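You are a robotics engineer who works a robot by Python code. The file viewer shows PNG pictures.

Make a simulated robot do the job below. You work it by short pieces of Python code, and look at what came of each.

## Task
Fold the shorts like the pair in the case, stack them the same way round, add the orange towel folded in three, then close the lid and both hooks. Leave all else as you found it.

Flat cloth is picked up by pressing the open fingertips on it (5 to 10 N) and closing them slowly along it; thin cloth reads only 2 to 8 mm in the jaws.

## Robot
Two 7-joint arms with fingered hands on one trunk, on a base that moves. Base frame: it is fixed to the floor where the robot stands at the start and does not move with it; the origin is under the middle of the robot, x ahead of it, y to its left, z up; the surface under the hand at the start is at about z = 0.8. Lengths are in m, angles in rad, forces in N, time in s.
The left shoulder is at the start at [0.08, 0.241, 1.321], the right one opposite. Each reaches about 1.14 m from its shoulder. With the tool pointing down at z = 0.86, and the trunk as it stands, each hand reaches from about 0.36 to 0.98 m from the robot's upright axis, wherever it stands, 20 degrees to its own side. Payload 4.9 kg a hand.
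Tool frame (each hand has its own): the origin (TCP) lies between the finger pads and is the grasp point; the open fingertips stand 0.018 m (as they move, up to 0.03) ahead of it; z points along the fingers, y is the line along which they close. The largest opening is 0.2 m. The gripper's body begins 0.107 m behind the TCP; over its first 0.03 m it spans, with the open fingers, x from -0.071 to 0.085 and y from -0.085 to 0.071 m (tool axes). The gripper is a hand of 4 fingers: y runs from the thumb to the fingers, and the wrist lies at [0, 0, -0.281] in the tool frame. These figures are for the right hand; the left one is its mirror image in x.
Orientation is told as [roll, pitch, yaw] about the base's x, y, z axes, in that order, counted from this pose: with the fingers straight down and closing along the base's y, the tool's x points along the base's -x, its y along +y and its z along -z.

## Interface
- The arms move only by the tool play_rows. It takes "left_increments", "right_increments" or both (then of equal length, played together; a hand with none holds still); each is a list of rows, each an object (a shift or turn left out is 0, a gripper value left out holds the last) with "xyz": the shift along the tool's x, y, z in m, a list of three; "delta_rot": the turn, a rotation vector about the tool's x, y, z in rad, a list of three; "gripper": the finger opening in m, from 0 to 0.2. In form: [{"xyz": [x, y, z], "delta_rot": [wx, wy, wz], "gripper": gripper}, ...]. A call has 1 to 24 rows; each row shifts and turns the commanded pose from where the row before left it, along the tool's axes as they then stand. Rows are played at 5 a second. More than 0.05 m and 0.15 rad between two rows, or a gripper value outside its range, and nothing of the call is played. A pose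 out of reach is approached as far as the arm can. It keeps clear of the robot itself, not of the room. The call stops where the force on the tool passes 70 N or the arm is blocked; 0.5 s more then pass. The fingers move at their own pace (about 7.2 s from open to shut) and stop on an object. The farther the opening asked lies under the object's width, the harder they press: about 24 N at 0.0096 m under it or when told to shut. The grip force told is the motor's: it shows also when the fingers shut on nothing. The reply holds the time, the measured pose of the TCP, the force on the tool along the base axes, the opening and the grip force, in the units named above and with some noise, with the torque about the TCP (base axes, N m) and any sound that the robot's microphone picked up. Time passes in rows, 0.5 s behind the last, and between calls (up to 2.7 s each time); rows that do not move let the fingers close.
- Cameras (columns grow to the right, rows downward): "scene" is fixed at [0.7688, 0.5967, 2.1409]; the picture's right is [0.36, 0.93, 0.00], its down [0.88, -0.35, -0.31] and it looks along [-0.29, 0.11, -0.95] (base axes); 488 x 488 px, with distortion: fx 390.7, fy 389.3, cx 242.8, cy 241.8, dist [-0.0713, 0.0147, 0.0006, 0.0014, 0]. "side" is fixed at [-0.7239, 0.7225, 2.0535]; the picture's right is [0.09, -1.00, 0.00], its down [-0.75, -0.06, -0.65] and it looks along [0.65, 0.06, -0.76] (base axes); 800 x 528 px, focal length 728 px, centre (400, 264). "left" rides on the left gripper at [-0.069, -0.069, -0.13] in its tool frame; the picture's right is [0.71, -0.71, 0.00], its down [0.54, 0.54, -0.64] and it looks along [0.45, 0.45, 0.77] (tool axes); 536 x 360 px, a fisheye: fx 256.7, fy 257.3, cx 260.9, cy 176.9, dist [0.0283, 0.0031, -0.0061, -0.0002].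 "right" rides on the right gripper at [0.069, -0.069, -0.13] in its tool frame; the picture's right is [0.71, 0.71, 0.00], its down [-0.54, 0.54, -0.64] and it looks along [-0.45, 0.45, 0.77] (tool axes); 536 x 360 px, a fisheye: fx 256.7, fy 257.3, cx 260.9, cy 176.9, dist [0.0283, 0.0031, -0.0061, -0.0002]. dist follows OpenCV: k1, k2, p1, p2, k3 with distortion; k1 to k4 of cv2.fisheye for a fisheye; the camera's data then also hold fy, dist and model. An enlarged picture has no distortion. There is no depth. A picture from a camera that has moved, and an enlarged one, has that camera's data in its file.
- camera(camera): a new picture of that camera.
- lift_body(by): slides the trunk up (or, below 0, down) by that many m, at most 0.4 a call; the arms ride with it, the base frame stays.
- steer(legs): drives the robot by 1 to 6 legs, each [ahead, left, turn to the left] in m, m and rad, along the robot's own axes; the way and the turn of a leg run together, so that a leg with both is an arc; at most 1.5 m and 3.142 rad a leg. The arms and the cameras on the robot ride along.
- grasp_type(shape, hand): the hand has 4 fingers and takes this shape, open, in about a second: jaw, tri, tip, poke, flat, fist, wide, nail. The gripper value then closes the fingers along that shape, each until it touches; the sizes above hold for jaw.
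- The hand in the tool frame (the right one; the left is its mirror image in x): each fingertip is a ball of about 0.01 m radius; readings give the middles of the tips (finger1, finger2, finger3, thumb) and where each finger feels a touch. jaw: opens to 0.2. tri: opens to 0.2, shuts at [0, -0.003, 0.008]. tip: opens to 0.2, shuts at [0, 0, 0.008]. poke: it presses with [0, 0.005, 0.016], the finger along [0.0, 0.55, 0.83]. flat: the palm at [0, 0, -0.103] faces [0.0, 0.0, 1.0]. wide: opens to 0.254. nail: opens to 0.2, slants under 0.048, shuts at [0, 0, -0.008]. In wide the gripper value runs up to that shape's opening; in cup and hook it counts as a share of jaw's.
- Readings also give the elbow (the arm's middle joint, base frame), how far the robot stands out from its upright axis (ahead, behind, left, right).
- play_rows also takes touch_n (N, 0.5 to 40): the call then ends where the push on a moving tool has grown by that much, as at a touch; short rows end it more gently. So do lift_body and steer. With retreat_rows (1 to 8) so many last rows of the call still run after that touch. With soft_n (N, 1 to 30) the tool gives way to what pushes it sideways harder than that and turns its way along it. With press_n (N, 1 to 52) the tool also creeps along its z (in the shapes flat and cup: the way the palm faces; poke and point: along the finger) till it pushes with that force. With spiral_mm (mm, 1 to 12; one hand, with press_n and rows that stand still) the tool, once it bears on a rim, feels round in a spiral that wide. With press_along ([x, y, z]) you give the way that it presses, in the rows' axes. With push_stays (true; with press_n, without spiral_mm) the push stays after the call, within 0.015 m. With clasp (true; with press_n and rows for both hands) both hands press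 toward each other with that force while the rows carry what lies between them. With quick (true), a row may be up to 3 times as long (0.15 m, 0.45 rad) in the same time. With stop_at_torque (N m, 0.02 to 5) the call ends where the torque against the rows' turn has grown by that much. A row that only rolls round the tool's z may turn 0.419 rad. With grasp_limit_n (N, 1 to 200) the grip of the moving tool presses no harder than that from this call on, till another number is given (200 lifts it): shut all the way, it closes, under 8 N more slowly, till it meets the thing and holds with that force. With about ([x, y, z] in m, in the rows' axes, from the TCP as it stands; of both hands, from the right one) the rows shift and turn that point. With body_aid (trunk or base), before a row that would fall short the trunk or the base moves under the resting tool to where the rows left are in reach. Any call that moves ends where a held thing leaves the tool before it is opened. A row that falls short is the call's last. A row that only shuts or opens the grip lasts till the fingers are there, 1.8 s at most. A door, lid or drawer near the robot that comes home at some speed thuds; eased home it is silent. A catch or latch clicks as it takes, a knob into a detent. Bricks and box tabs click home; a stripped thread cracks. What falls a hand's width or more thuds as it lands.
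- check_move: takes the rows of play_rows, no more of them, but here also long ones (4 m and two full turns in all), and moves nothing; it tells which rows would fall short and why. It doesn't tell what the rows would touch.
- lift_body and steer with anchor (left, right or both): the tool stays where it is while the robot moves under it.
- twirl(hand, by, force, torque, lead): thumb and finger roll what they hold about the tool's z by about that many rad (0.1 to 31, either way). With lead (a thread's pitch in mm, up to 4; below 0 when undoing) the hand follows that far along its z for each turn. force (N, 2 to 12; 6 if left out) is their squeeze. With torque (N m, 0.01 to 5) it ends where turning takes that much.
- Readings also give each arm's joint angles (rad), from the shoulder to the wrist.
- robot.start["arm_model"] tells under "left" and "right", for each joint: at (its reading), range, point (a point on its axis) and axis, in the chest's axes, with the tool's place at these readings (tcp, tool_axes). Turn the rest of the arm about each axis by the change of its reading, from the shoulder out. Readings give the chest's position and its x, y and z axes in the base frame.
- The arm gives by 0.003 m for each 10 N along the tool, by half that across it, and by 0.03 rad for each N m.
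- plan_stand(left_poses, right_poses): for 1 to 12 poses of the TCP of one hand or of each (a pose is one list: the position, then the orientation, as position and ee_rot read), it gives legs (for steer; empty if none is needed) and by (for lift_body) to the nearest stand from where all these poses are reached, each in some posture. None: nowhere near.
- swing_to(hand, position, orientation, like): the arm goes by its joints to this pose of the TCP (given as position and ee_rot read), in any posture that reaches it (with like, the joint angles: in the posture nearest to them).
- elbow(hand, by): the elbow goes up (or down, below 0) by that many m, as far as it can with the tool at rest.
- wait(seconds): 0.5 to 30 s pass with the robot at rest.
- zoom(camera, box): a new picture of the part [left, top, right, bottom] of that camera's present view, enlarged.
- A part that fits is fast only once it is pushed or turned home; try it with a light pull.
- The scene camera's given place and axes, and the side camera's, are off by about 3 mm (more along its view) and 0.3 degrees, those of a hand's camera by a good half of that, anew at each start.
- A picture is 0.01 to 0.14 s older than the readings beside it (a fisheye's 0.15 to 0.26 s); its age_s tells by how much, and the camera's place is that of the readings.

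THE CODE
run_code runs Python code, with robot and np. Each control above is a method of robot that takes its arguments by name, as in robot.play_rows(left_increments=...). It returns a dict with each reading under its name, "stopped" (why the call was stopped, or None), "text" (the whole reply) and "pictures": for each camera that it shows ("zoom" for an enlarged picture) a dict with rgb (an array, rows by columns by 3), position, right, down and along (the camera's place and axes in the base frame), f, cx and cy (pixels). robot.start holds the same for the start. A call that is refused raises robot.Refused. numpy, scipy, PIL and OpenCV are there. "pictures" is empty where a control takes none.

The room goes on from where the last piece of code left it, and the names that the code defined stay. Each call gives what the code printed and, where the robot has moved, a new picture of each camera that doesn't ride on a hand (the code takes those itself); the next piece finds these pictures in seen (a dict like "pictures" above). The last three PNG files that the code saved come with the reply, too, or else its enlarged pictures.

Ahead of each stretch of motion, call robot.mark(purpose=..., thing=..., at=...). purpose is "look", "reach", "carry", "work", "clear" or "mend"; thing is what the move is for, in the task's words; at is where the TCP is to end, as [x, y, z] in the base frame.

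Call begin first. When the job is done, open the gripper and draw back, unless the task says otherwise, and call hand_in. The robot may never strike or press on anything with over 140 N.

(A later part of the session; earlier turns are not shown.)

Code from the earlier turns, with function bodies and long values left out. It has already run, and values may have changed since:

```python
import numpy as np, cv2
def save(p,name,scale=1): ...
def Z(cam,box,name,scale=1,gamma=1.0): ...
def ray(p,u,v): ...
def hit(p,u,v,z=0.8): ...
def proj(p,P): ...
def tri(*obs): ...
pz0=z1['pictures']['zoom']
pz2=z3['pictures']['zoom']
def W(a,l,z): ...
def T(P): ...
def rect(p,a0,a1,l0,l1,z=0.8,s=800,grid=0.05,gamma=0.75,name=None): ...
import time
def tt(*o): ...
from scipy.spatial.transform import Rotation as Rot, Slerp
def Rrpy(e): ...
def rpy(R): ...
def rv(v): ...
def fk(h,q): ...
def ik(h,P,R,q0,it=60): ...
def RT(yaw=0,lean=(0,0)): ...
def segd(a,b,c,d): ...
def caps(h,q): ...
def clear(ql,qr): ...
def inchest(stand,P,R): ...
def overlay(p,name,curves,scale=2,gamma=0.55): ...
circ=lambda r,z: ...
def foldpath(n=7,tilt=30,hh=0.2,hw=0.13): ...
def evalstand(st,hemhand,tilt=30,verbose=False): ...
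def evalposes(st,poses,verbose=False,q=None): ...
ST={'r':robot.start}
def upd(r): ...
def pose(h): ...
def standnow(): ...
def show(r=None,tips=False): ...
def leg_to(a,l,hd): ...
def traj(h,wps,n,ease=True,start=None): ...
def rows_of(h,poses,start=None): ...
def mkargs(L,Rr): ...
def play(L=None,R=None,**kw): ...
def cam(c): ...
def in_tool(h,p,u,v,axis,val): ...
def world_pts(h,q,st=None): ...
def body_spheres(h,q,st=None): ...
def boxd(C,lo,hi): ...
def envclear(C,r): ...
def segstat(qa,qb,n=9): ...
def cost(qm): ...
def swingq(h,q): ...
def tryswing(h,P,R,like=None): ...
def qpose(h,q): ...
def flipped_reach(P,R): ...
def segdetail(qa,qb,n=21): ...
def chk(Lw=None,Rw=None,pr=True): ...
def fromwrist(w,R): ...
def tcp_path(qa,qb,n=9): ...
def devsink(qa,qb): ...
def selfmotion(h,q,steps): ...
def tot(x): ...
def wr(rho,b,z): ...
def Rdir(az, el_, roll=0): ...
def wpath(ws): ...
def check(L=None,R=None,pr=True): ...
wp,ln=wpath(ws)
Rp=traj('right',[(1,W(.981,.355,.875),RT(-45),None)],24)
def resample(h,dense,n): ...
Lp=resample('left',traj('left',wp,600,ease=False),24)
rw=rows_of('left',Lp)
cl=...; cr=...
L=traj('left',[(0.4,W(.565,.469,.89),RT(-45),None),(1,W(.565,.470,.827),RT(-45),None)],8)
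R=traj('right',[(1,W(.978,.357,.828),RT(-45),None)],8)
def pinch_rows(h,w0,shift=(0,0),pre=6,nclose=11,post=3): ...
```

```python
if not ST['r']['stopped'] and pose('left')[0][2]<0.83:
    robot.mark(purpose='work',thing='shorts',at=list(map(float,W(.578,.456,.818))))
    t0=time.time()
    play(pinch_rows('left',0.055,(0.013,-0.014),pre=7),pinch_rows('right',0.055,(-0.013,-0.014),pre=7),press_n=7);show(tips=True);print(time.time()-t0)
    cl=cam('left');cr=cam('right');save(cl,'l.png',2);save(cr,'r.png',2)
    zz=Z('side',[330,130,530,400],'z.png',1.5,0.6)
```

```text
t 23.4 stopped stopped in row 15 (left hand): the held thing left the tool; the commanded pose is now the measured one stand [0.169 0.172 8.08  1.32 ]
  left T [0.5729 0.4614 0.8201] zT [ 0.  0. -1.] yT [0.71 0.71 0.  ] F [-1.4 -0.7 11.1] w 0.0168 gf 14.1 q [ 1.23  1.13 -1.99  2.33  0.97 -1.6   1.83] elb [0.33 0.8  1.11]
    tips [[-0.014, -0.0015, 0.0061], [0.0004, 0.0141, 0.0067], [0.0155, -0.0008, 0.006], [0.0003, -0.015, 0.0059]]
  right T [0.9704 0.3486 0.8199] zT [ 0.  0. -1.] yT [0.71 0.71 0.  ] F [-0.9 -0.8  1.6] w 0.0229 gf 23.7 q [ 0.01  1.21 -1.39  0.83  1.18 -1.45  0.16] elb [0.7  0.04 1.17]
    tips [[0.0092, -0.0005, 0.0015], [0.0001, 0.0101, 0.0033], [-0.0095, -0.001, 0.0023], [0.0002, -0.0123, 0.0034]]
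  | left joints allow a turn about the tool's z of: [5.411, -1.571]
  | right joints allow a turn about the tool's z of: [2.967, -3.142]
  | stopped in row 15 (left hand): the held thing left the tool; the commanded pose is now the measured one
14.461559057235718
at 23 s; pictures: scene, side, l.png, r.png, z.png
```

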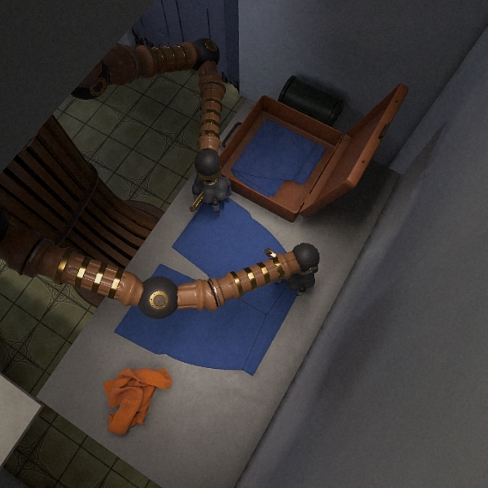

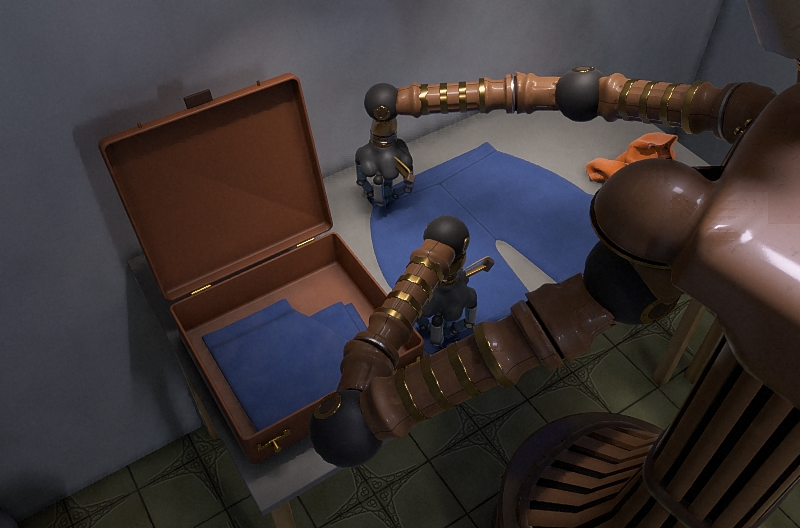

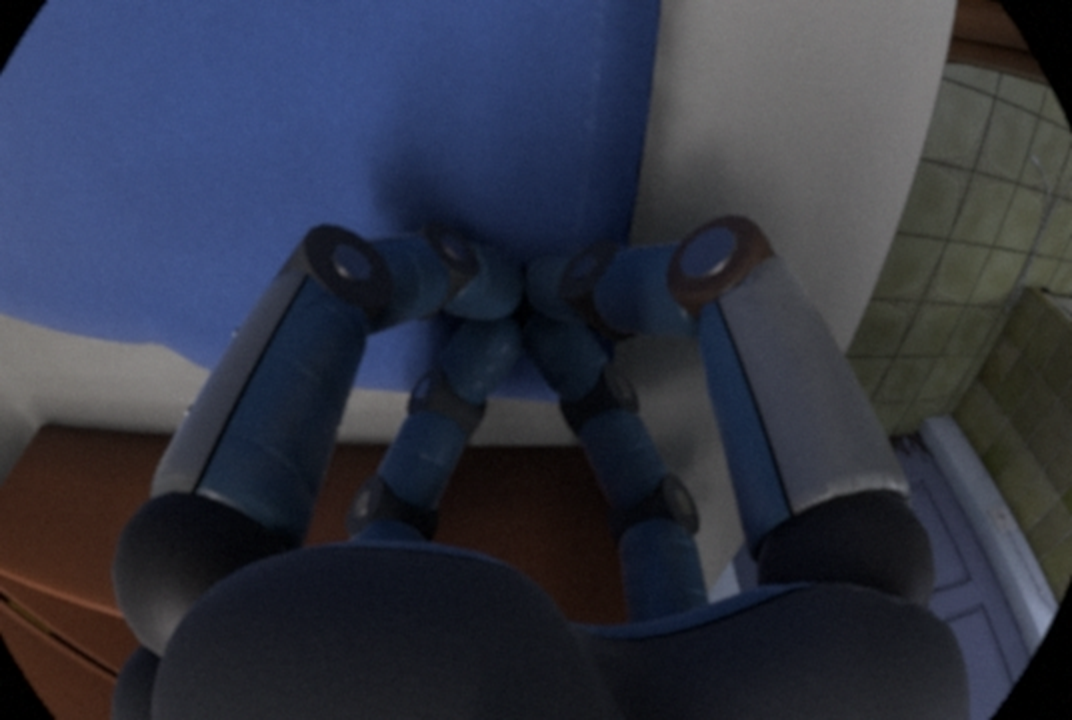

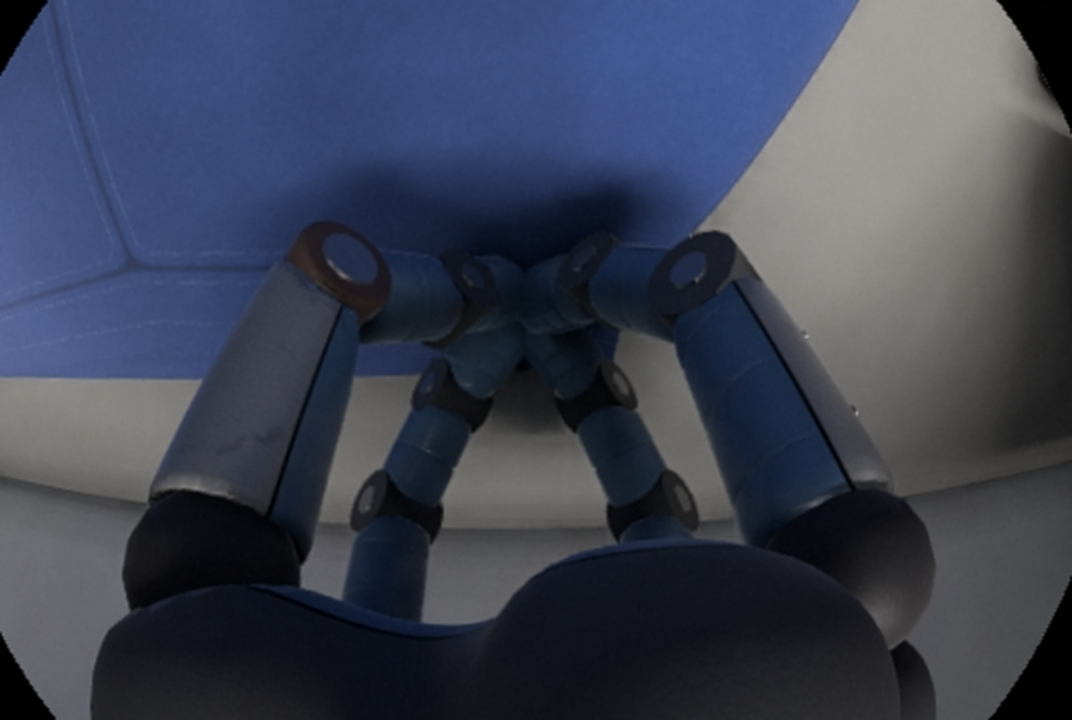

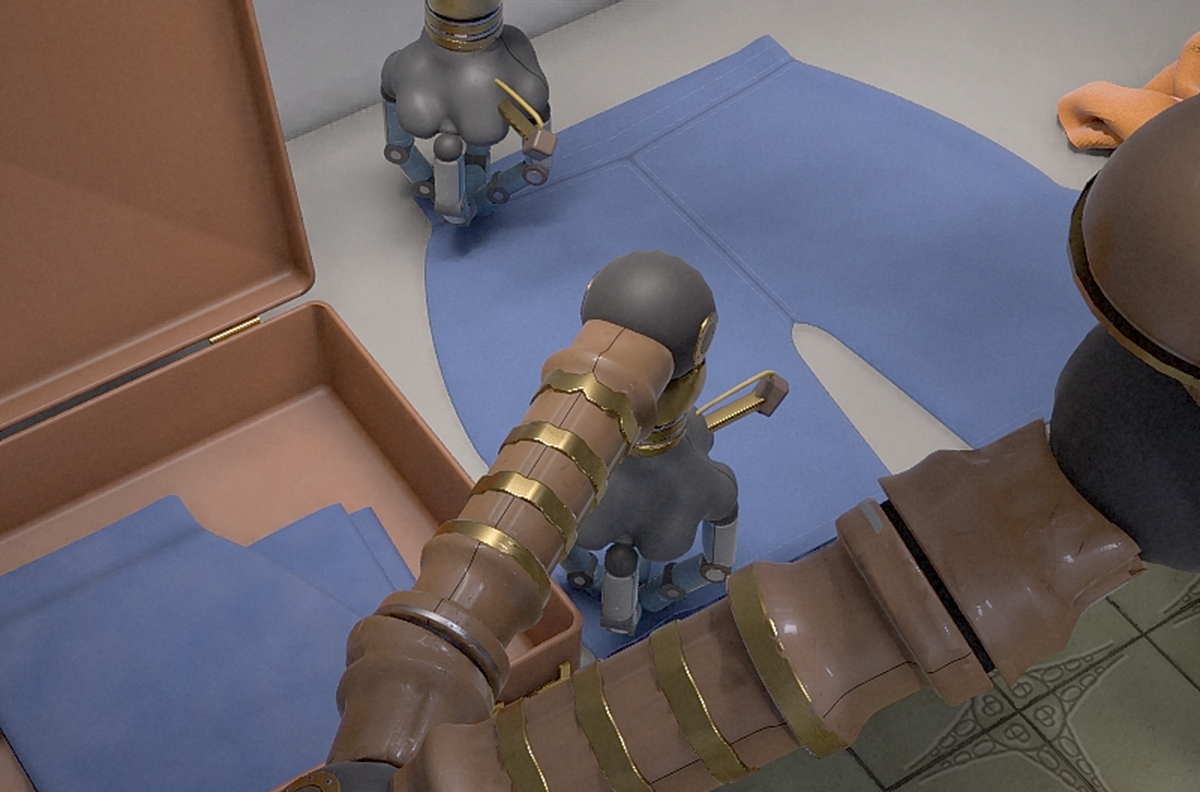

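```python
print(ST['r']['text'])
za_=Z('left',[180,90,350,230],'l.png',2,0.45)
zb_=Z('right',[180,90,350,230],'r.png',2,0.45)
zz=Z('side',[350,165,430,225],'z.png',1.5,0.55)
```

```text
clock: 23.4
left_position: [0.1704, 0.7156, 0.8201]
left_ee_rot: [0.0, 0.0, -0.127]
left_force: [-0.7, -1.4, 11.1]
left_ft_torque: [0.36, -0.32, -0.05]
left_grip_width: 0.0168
left_gripper_force: 14.1
left_shape: jaw
left_fingertips: [[-0.014, -0.0015, 0.0061], [0.0004, 0.0141, 0.0067], [0.0155, -0.0008, 0.006], [0.0003, -0.015, 0.0059]]
left_joint angles: [1.232, 1.129, -1.988, 2.334, 0.969, -1.6, 1.833]
left_elbow: [-0.227, 0.836, 1.114]
right_position: [0.5537, 0.8698, 0.8199]
right_ee_rot: [0.003, 0.002, -0.129]
right_force: [-0.2, -1.2, 1.6]
right_ft_torque: [-0.01, -0.19, -0.09]
right_grip_width: 0.0229
right_gripper_force: 23.7
right_shape: jaw
right_fingertips: [[0.0092, -0.0005, 0.0015], [0.0001, 0.0101, 0.0033], [-0.0095, -0.001, 0.0023], [0.0002, -0.0123, 0.0034]]
right_joint angles: [0.01, 1.208, -1.389, 0.827, 1.182, -1.447, 0.164]
right_elbow: [0.528, 0.455, 1.168]
left joints allow a turn about the tool's z of: [5.411, -1.571]
right joints allow a turn about the tool's z of: [2.967, -3.142]
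trunk travel left (down, up): [-0.338, 0.502]
robot x, y, heading: [0.0285, 0.239, 0.8]
stands out: [0.89, 0.3, 0.69, 0.32]
chest position: [0.0349, 0.2436, 1.3198]
chest axes: [[0.6968, 0.7172, -0.004], [-0.7172, 0.6968, -0.0015], [0.0018, 0.0039, 1.0]]
stopped in row 15 (left hand): the held thing left the tool; the commanded pose is now the measured one
at 23 s; pictures: l.png, r.png, z.png
```

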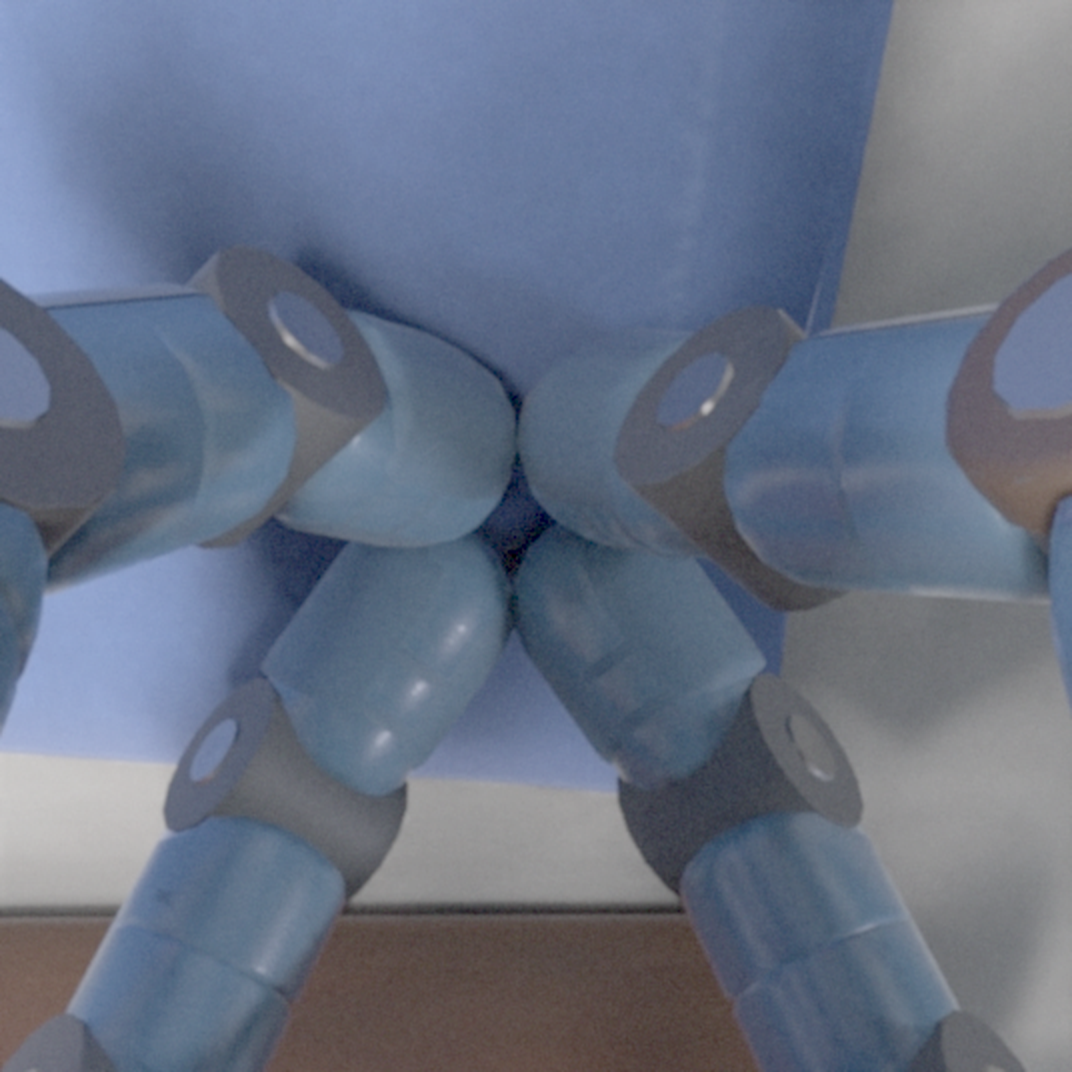

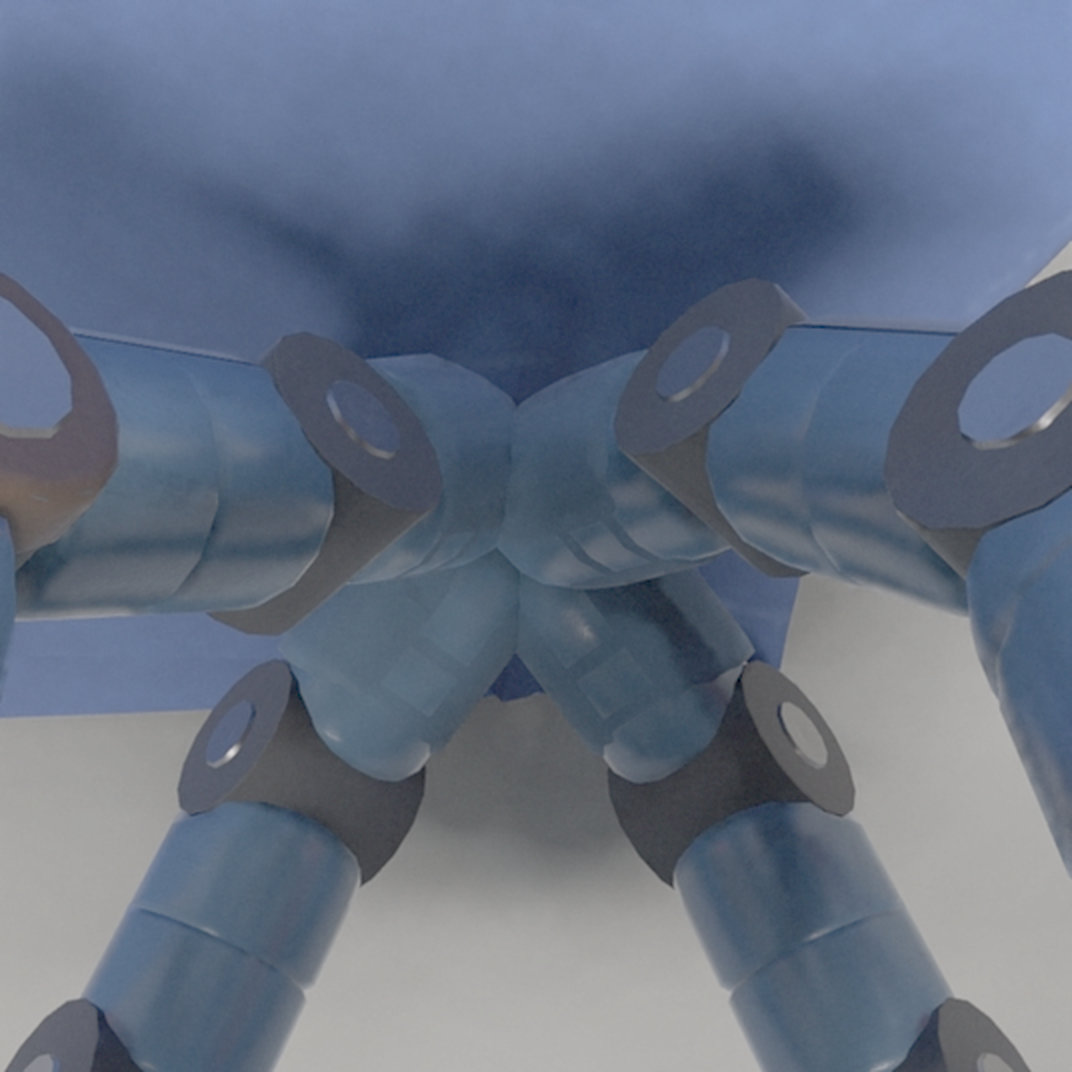

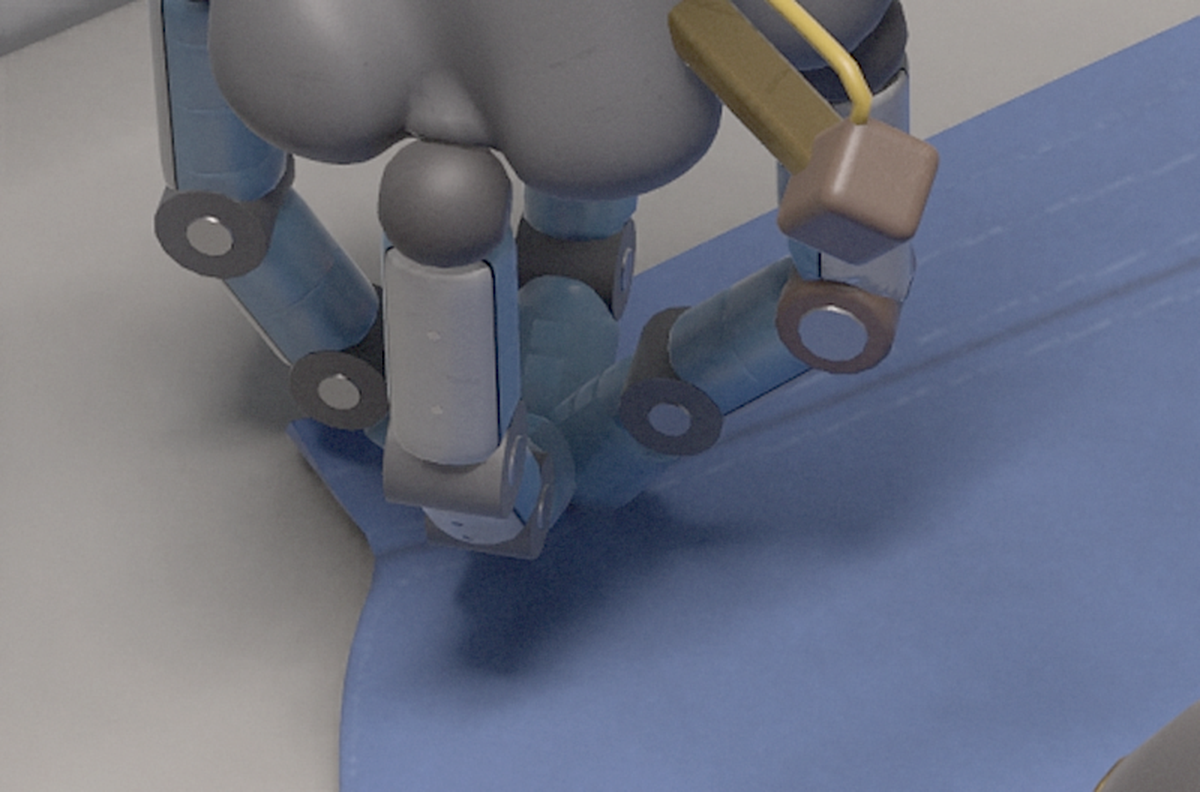

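```python
Pl,Rl=pose('left');Pr,Rr=pose('right')
L=[(Pl,Rl,0.0)]*4+traj('left',[(1,Pl+W(0,-0.015,0.035),Rl,0.0)],6)
R=[(Pr,Rr,0.0)]*4+traj('right',[(1,Pr+W(0,-0.015,0.035),Rr,0.0)],6)
robot.mark(purpose='work',thing='shorts',at=list(map(float,L[-1][0])))
play(L,R);show(tips=True)
cl=cam('left');cr=cam('right');save(cl,'l.png',2);save(cr,'r.png',2)
zz=Z('side',[330,130,530,400],'z.png',1.5,0.6)
```

```text
t 25.4 stopped stopped in row 8 (left hand): the held thing left the tool; the commanded pose is now the measured one stand [0.169 0.172 8.08  1.32 ]
  left T [0.5724 0.454  0.836 ] zT [-0. -0. -1.] yT [ 0.71  0.71 -0.  ] F [-1.8  0.8 -1. ] w 0.0067 gf 0.1 q [ 1.21  1.13 -1.95  2.36  1.   -1.64  1.86] elb [0.34 0.8  1.12]
    tips [[-0.0134, 0.0004, 0.0085], [0.0, 0.0132, 0.0077], [0.0121, 0.0, 0.0083], [-0.0006, -0.0139, 0.0081]]
  right T [0.9709 0.3412 0.8398] zT [ 0.  0. -1.] yT [0.71 0.71 0.  ] F [1.4 1.5 0.3] w 0.0173 gf 0.1 q [ 0.05  1.22 -1.38  0.89  1.18 -1.48  0.18] elb [0.7  0.02 1.17]
    tips [[0.0159, 0.0005, 0.0078], [0.0003, 0.0179, 0.0059], [-0.0188, -0.0003, 0.006], [0.0, -0.0173, 0.0081]]
  | left joints allow a turn about the tool's z of: [5.411, -1.396]
  | right joints allow a turn about the tool's z of: [2.967, -3.142]
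  | stopped in row 8 (left hand): the held thing left the tool; the commanded pose is now the measured one
at 26 s; pictures: scene, side, l.png, r.png, z.png
```

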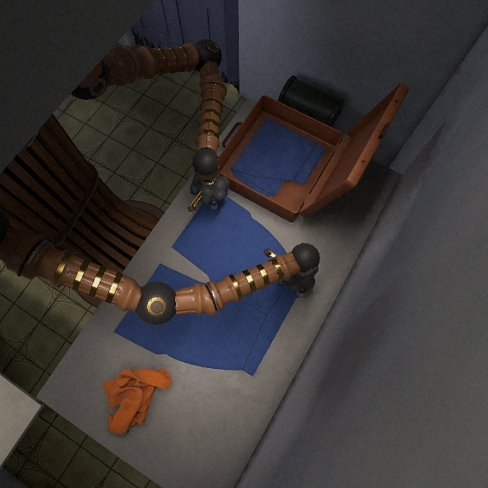

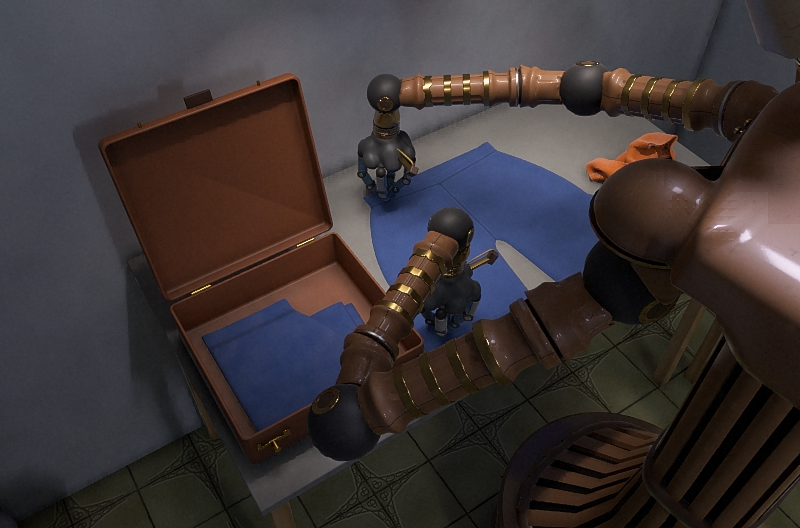

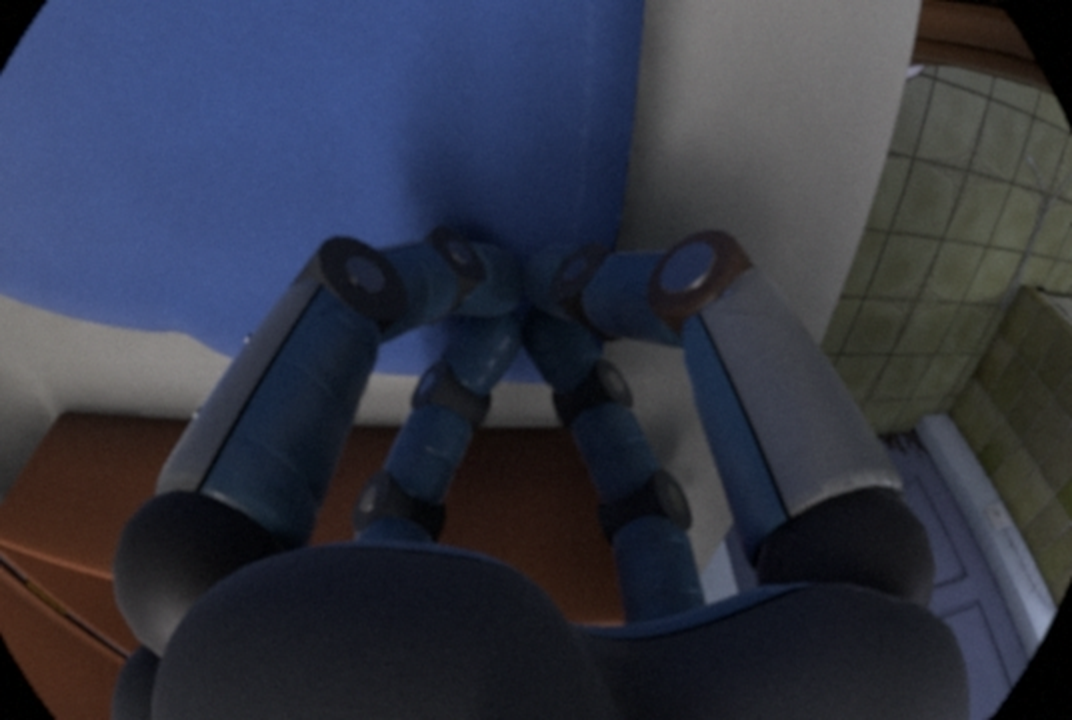

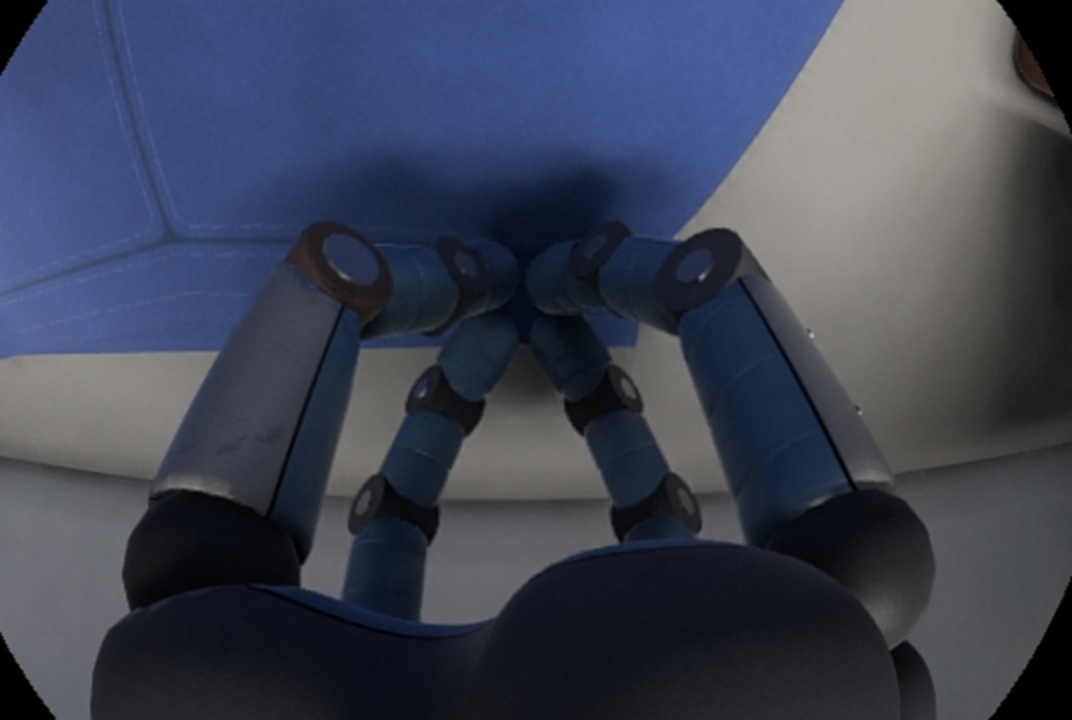

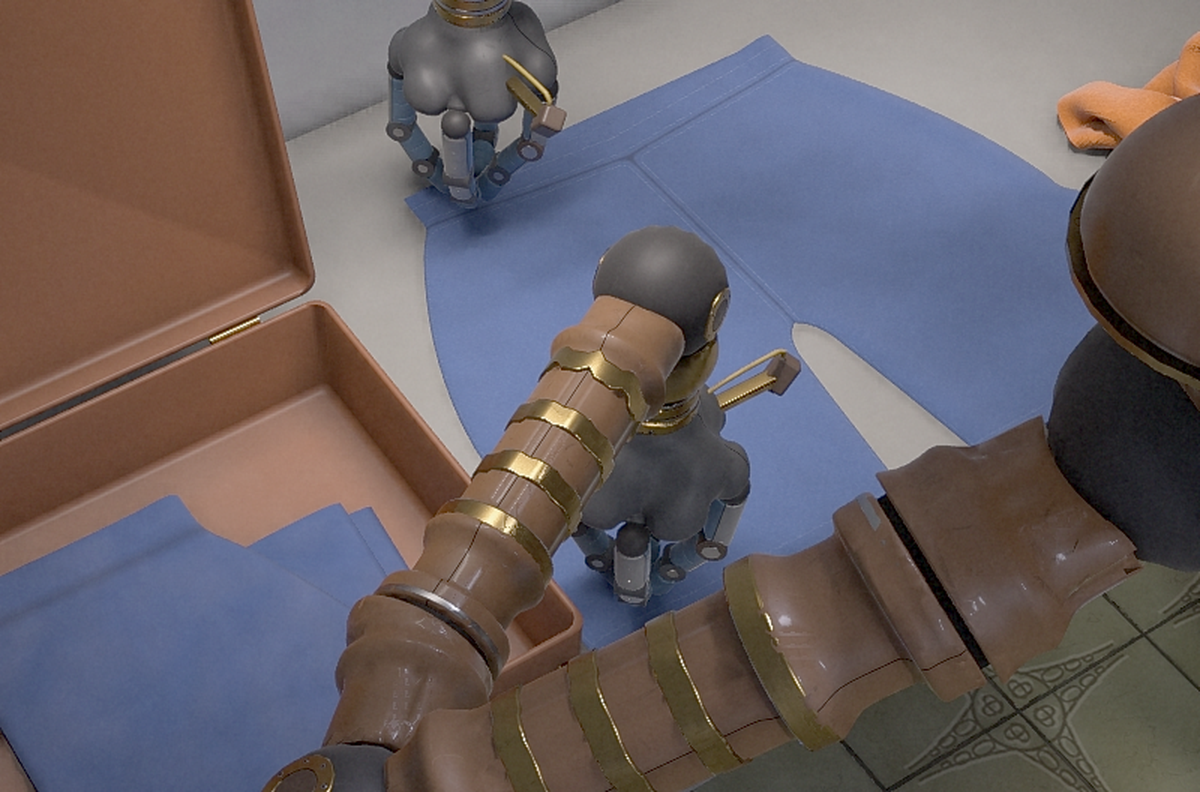

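```python
for n,(u,v) in dict(side=(540,382),side2=(400,375),hem=(632,150),hem2=(622,240),notch=(185,333),foot=(450,428)).items(): print(n,T(hit(cl,u/2,v/2,0.803)))
for n,(u,v) in dict(corner=(636,346),waist=(300,350),side=(720,190)).items(): print(n,T(hit(cr,u/2,v/2,0.806)))
rect(cl,0.48,0.75,0.35,0.62,0.803,2500,0.02,0.5,'a.png');rect(cr,0.82,1.08,0.22,0.5,0.805,2500,0.02,0.5,'b.png');
```

```text
side [0.5637 0.5081 0.803 ]
side2 [0.6247 0.5041 0.803 ]
hem [0.5357 0.4058 0.803 ]
hem2 [0.5358 0.4393 0.803 ]
notch [0.7261 0.4795 0.803 ]
foot [0.6058 0.5382 0.803 ]
corner [1.0058 0.3888 0.806 ]
waist [1.0071 0.2446 0.806 ]
side [0.9356 0.4105 0.806 ]
at 26 s; pictures: a.png, b.png
```

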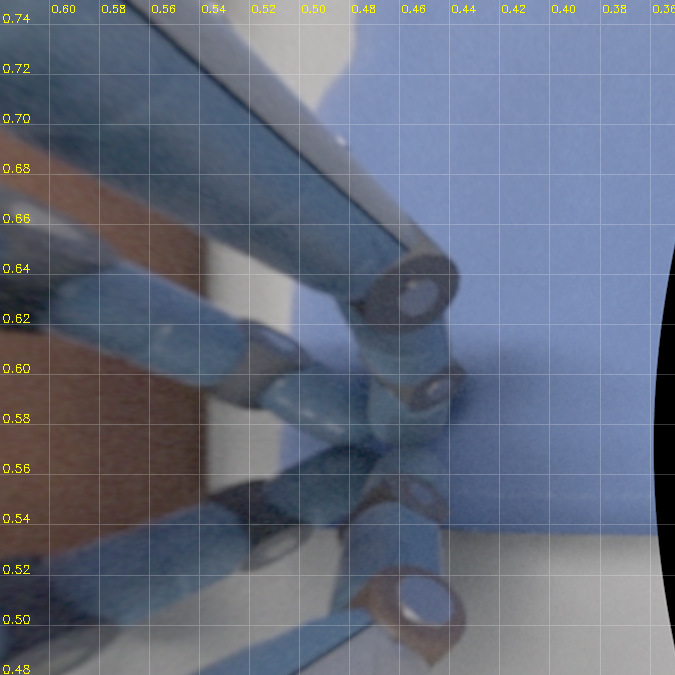

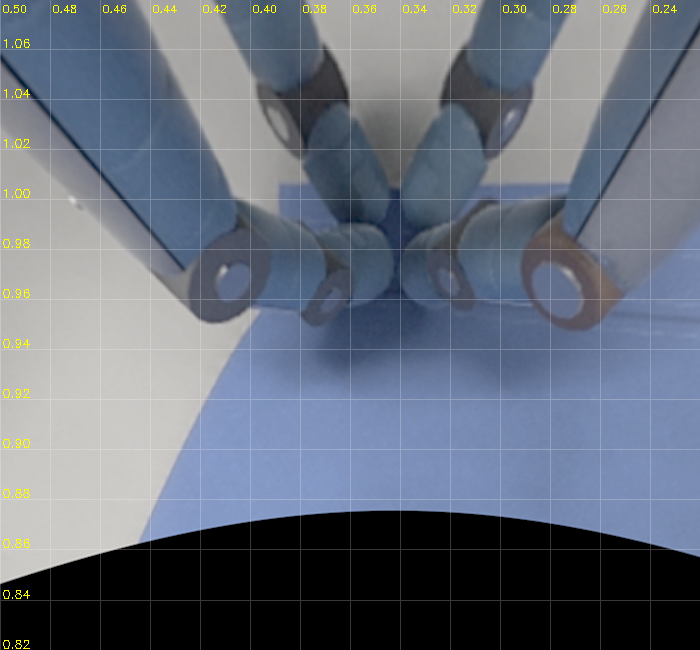

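```python
robot.mark(purpose='mend',thing='shorts',at=list(map(float,W(.9425,.375,.826))))
upd(robot.grasp_type(shape='tip',hand='right'));show(tips=True)
L=traj('left',[(0.7,W(.589,.451,.84),RT(-45,(0,10)),0.10),(1,W(.589,.451,.835),RT(-45,(0,10)),0.10)],18)
R=traj('right',[(0.7,W(.9425,.375,.84),RT(-90),0.085),(1,W(.9425,.375,.828),RT(-90),0.085)],18)
if check(L,R):
    play(L,R);show(tips=True)
    cl=cam('left');cr=cam('right');save(cl,'l.png',2);save(cr,'r.png',2)
    zz=Z('side',[330,130,530,400],'z.png',1.5,0.6)
```

```text
t 26.9 stopped None stand [0.169 0.172 8.08  1.32 ]
  left T [0.5726 0.4533 0.8363] zT [-0.  0. -1.] yT [ 0.71  0.71 -0.  ] F [-2.1  0.5 -0.9] w 0.0 gf 3.0 q [ 1.21  1.13 -1.95  2.36  1.   -1.64  1.86] elb [0.34 0.8  1.12]
    tips [[-0.0104, -0.0002, 0.009], [-0.0015, 0.0118, 0.0099], [0.01, 0.0016, 0.01], [0.0003, -0.0104, 0.0092]]
  right T [0.9708 0.3409 0.8396] zT [ 0.  0. -1.] yT [0.71 0.71 0.  ] F [1.5 1.6 0.5] w 0.1905 gf 0.0 q [ 0.05  1.22 -1.38  0.89  1.18 -1.48  0.18] elb [0.7  0.02 1.17]
    tips [[0.1389, 0.0002, -0.007], [0.0008, 0.1053, 0.0106], [-0.1375, 0.0002, -0.0058], [0.0008, -0.106, 0.0103]]
check: every row is in reach
t 31.1 stopped None stand [0.169 0.172 8.08  1.32 ]
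  left T [0.5891 0.4519 0.8347] zT [ 0.   -0.17 -0.98] yT [ 0.71  0.69 -0.12] F [-2.5 -1.8  0.3] w 0.0993 gf 0.0 q [ 1.31  1.1  -1.92  2.3   1.1  -1.51  1.69] elb [0.3 0.8 1.1]
    tips [[-0.0604, 0.0006, 0.0086], [-0.0006, 0.0601, 0.0081], [0.0591, -0.0002, 0.0079], [-0.0001, -0.0598, 0.0077]]
  right T [0.9425 0.3748 0.828 ] zT [-0. -0. -1.] yT [ 1.  0. -0.] F [1.7 1.4 1.7] w 0.0848 gf 0.1 q [-0.01  1.17 -1.31  0.9   1.1  -1.51  1.01] elb [0.69 0.04 1.15]
    tips [[0.1458, -0.0002, -0.0129], [-0.0006, 0.0521, 0.0078], [-0.1456, -0.0008, -0.013], [-0.0003, -0.0522, 0.0082]]
  | left joints allow a turn about the tool's z of: [5.236, -1.571]
  | right joints allow a turn about the tool's z of: [2.094, -4.014]
at 31 s; pictures: scene, side, l.png, r.png, z.png
```

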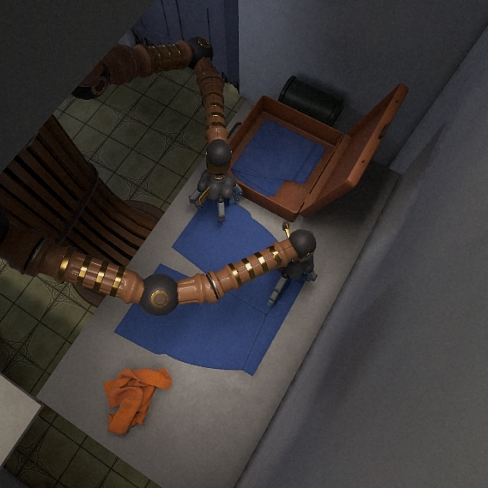

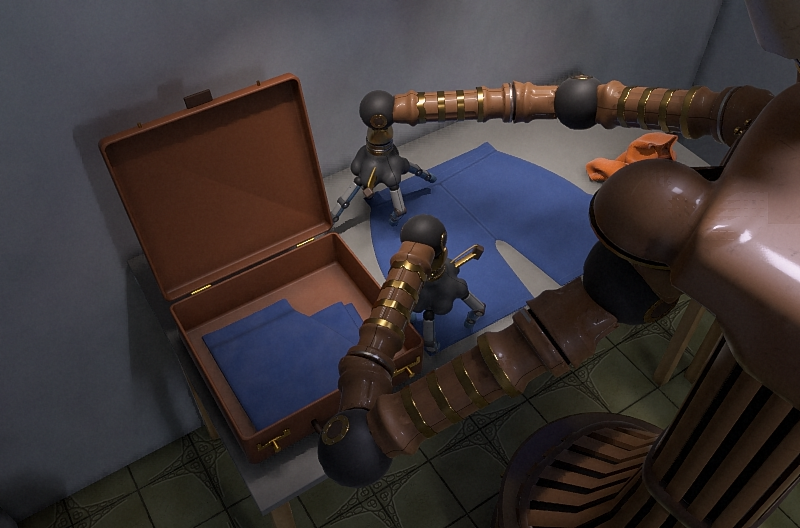

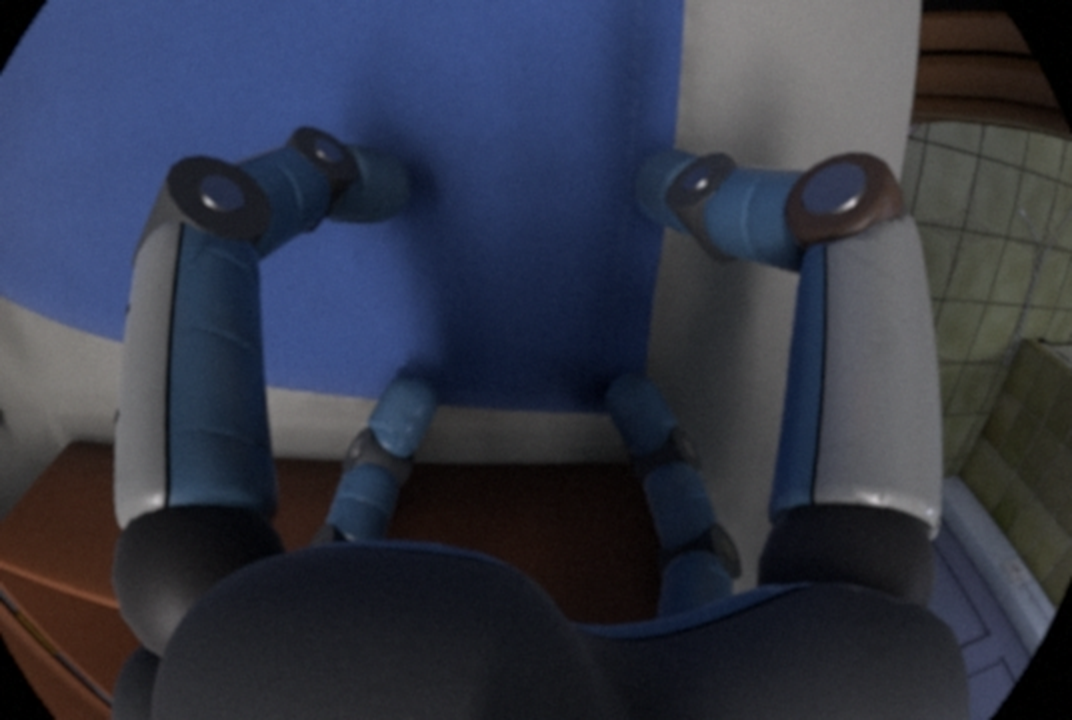

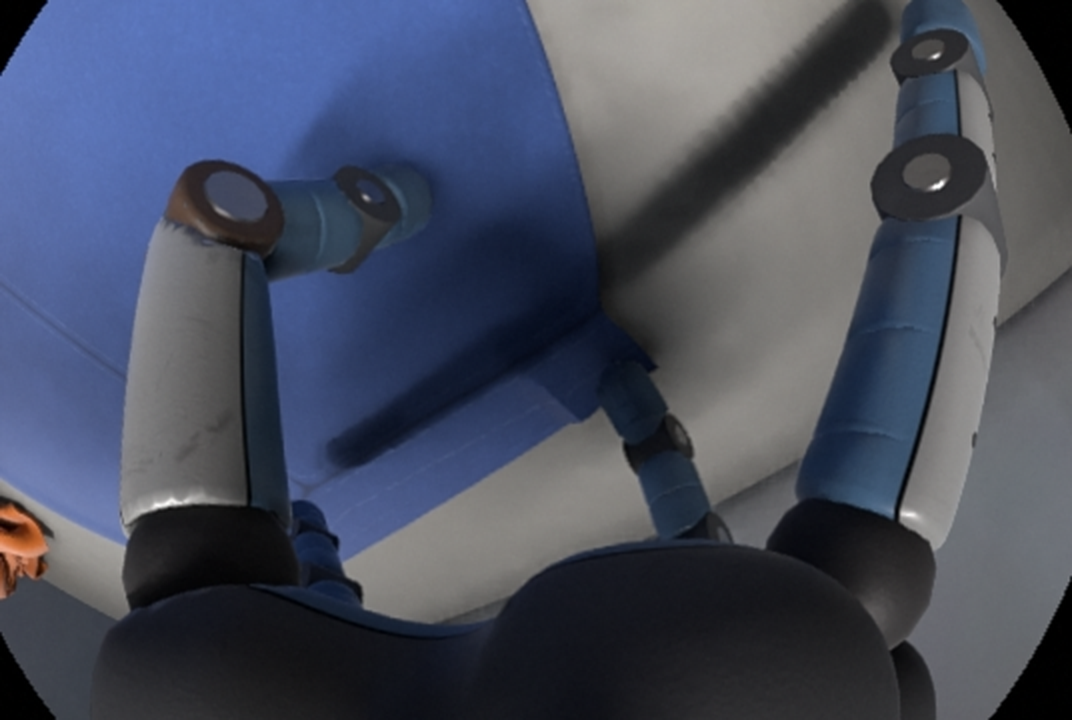

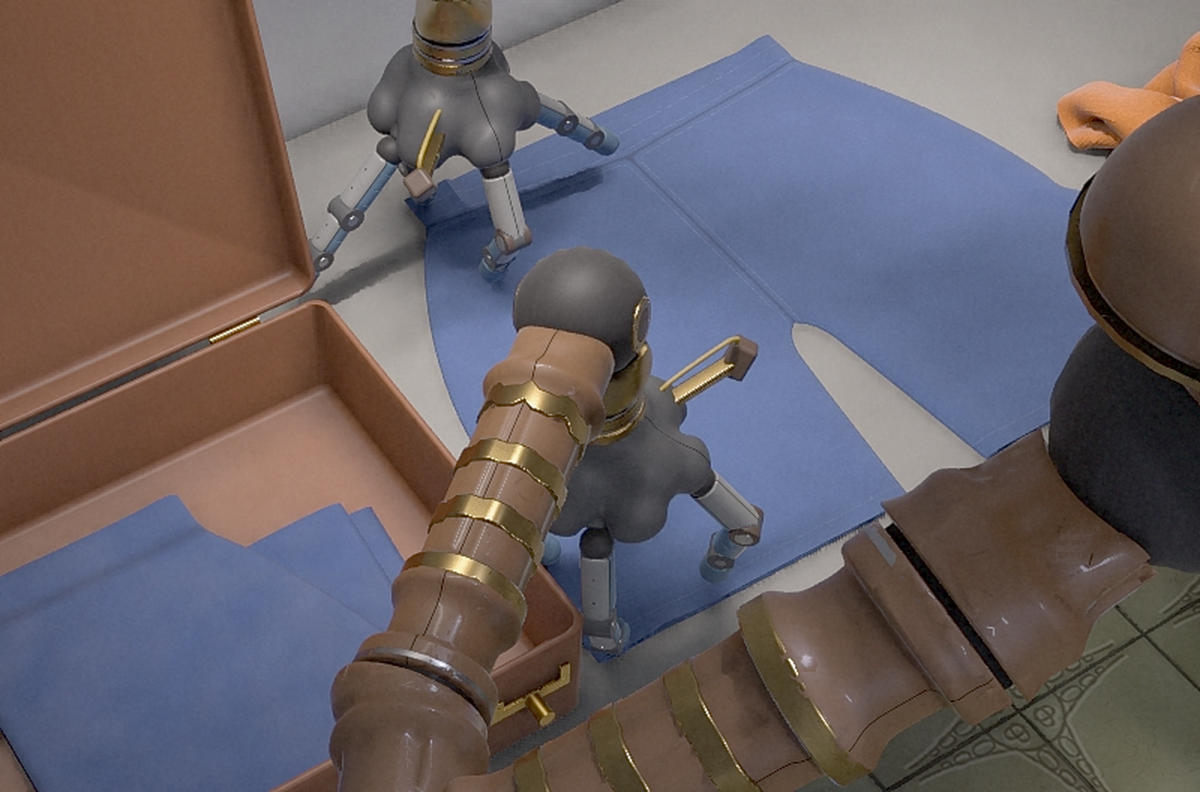

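```python
robot.mark(purpose='work',thing='shorts',at=list(map(float,W(.92,.375,.82))))
play(None,pinch_rows('right',0.085,(-0.025,0),pre=5,nclose=16,post=3),press_n=7);show(tips=True)
cr=cam('right');save(cr,'r.png',2)
zz=Z('side',[345,150,445,240],'z.png',1.5,0.55)
```

```text
t 36.4 stopped None stand [0.169 0.172 8.08  1.32 ]
  left T [0.589  0.4519 0.8348] zT [ 0.   -0.17 -0.98] yT [ 0.71  0.69 -0.12] F [-2.5 -2.   0.4] w 0.0993 gf 0.1 q [ 1.31  1.1  -1.92  2.3   1.1  -1.51  1.69] elb [0.3 0.8 1.1]
    tips [[-0.0604, 0.0006, 0.0086], [-0.0006, 0.0601, 0.0081], [0.0591, -0.0002, 0.0079], [-0.0001, -0.0598, 0.0077]]
  right T [0.9172 0.3747 0.8198] zT [-0. -0. -1.] yT [ 1.  0. -0.] F [ 0.7 -1.2  5.4] w 0.0042 gf 23.6 q [ 0.03  1.13 -1.32  1.01  1.06 -1.53  1.08] elb [0.69 0.03 1.14]
    tips [[0.1377, -0.0003, -0.0062], [0.0005, 0.0062, 0.0082], [-0.1359, -0.0007, -0.0063], [-0.0001, -0.0148, 0.0074]]
  | left_mean force: [-0.73, -3.02, 0.37]
  | right_mean force: [1.93, 0.28, 7.87]
  | right joints allow a turn about the tool's z of: [2.094, -4.014]
at 36 s; pictures: scene, side, r.png, z.png
```

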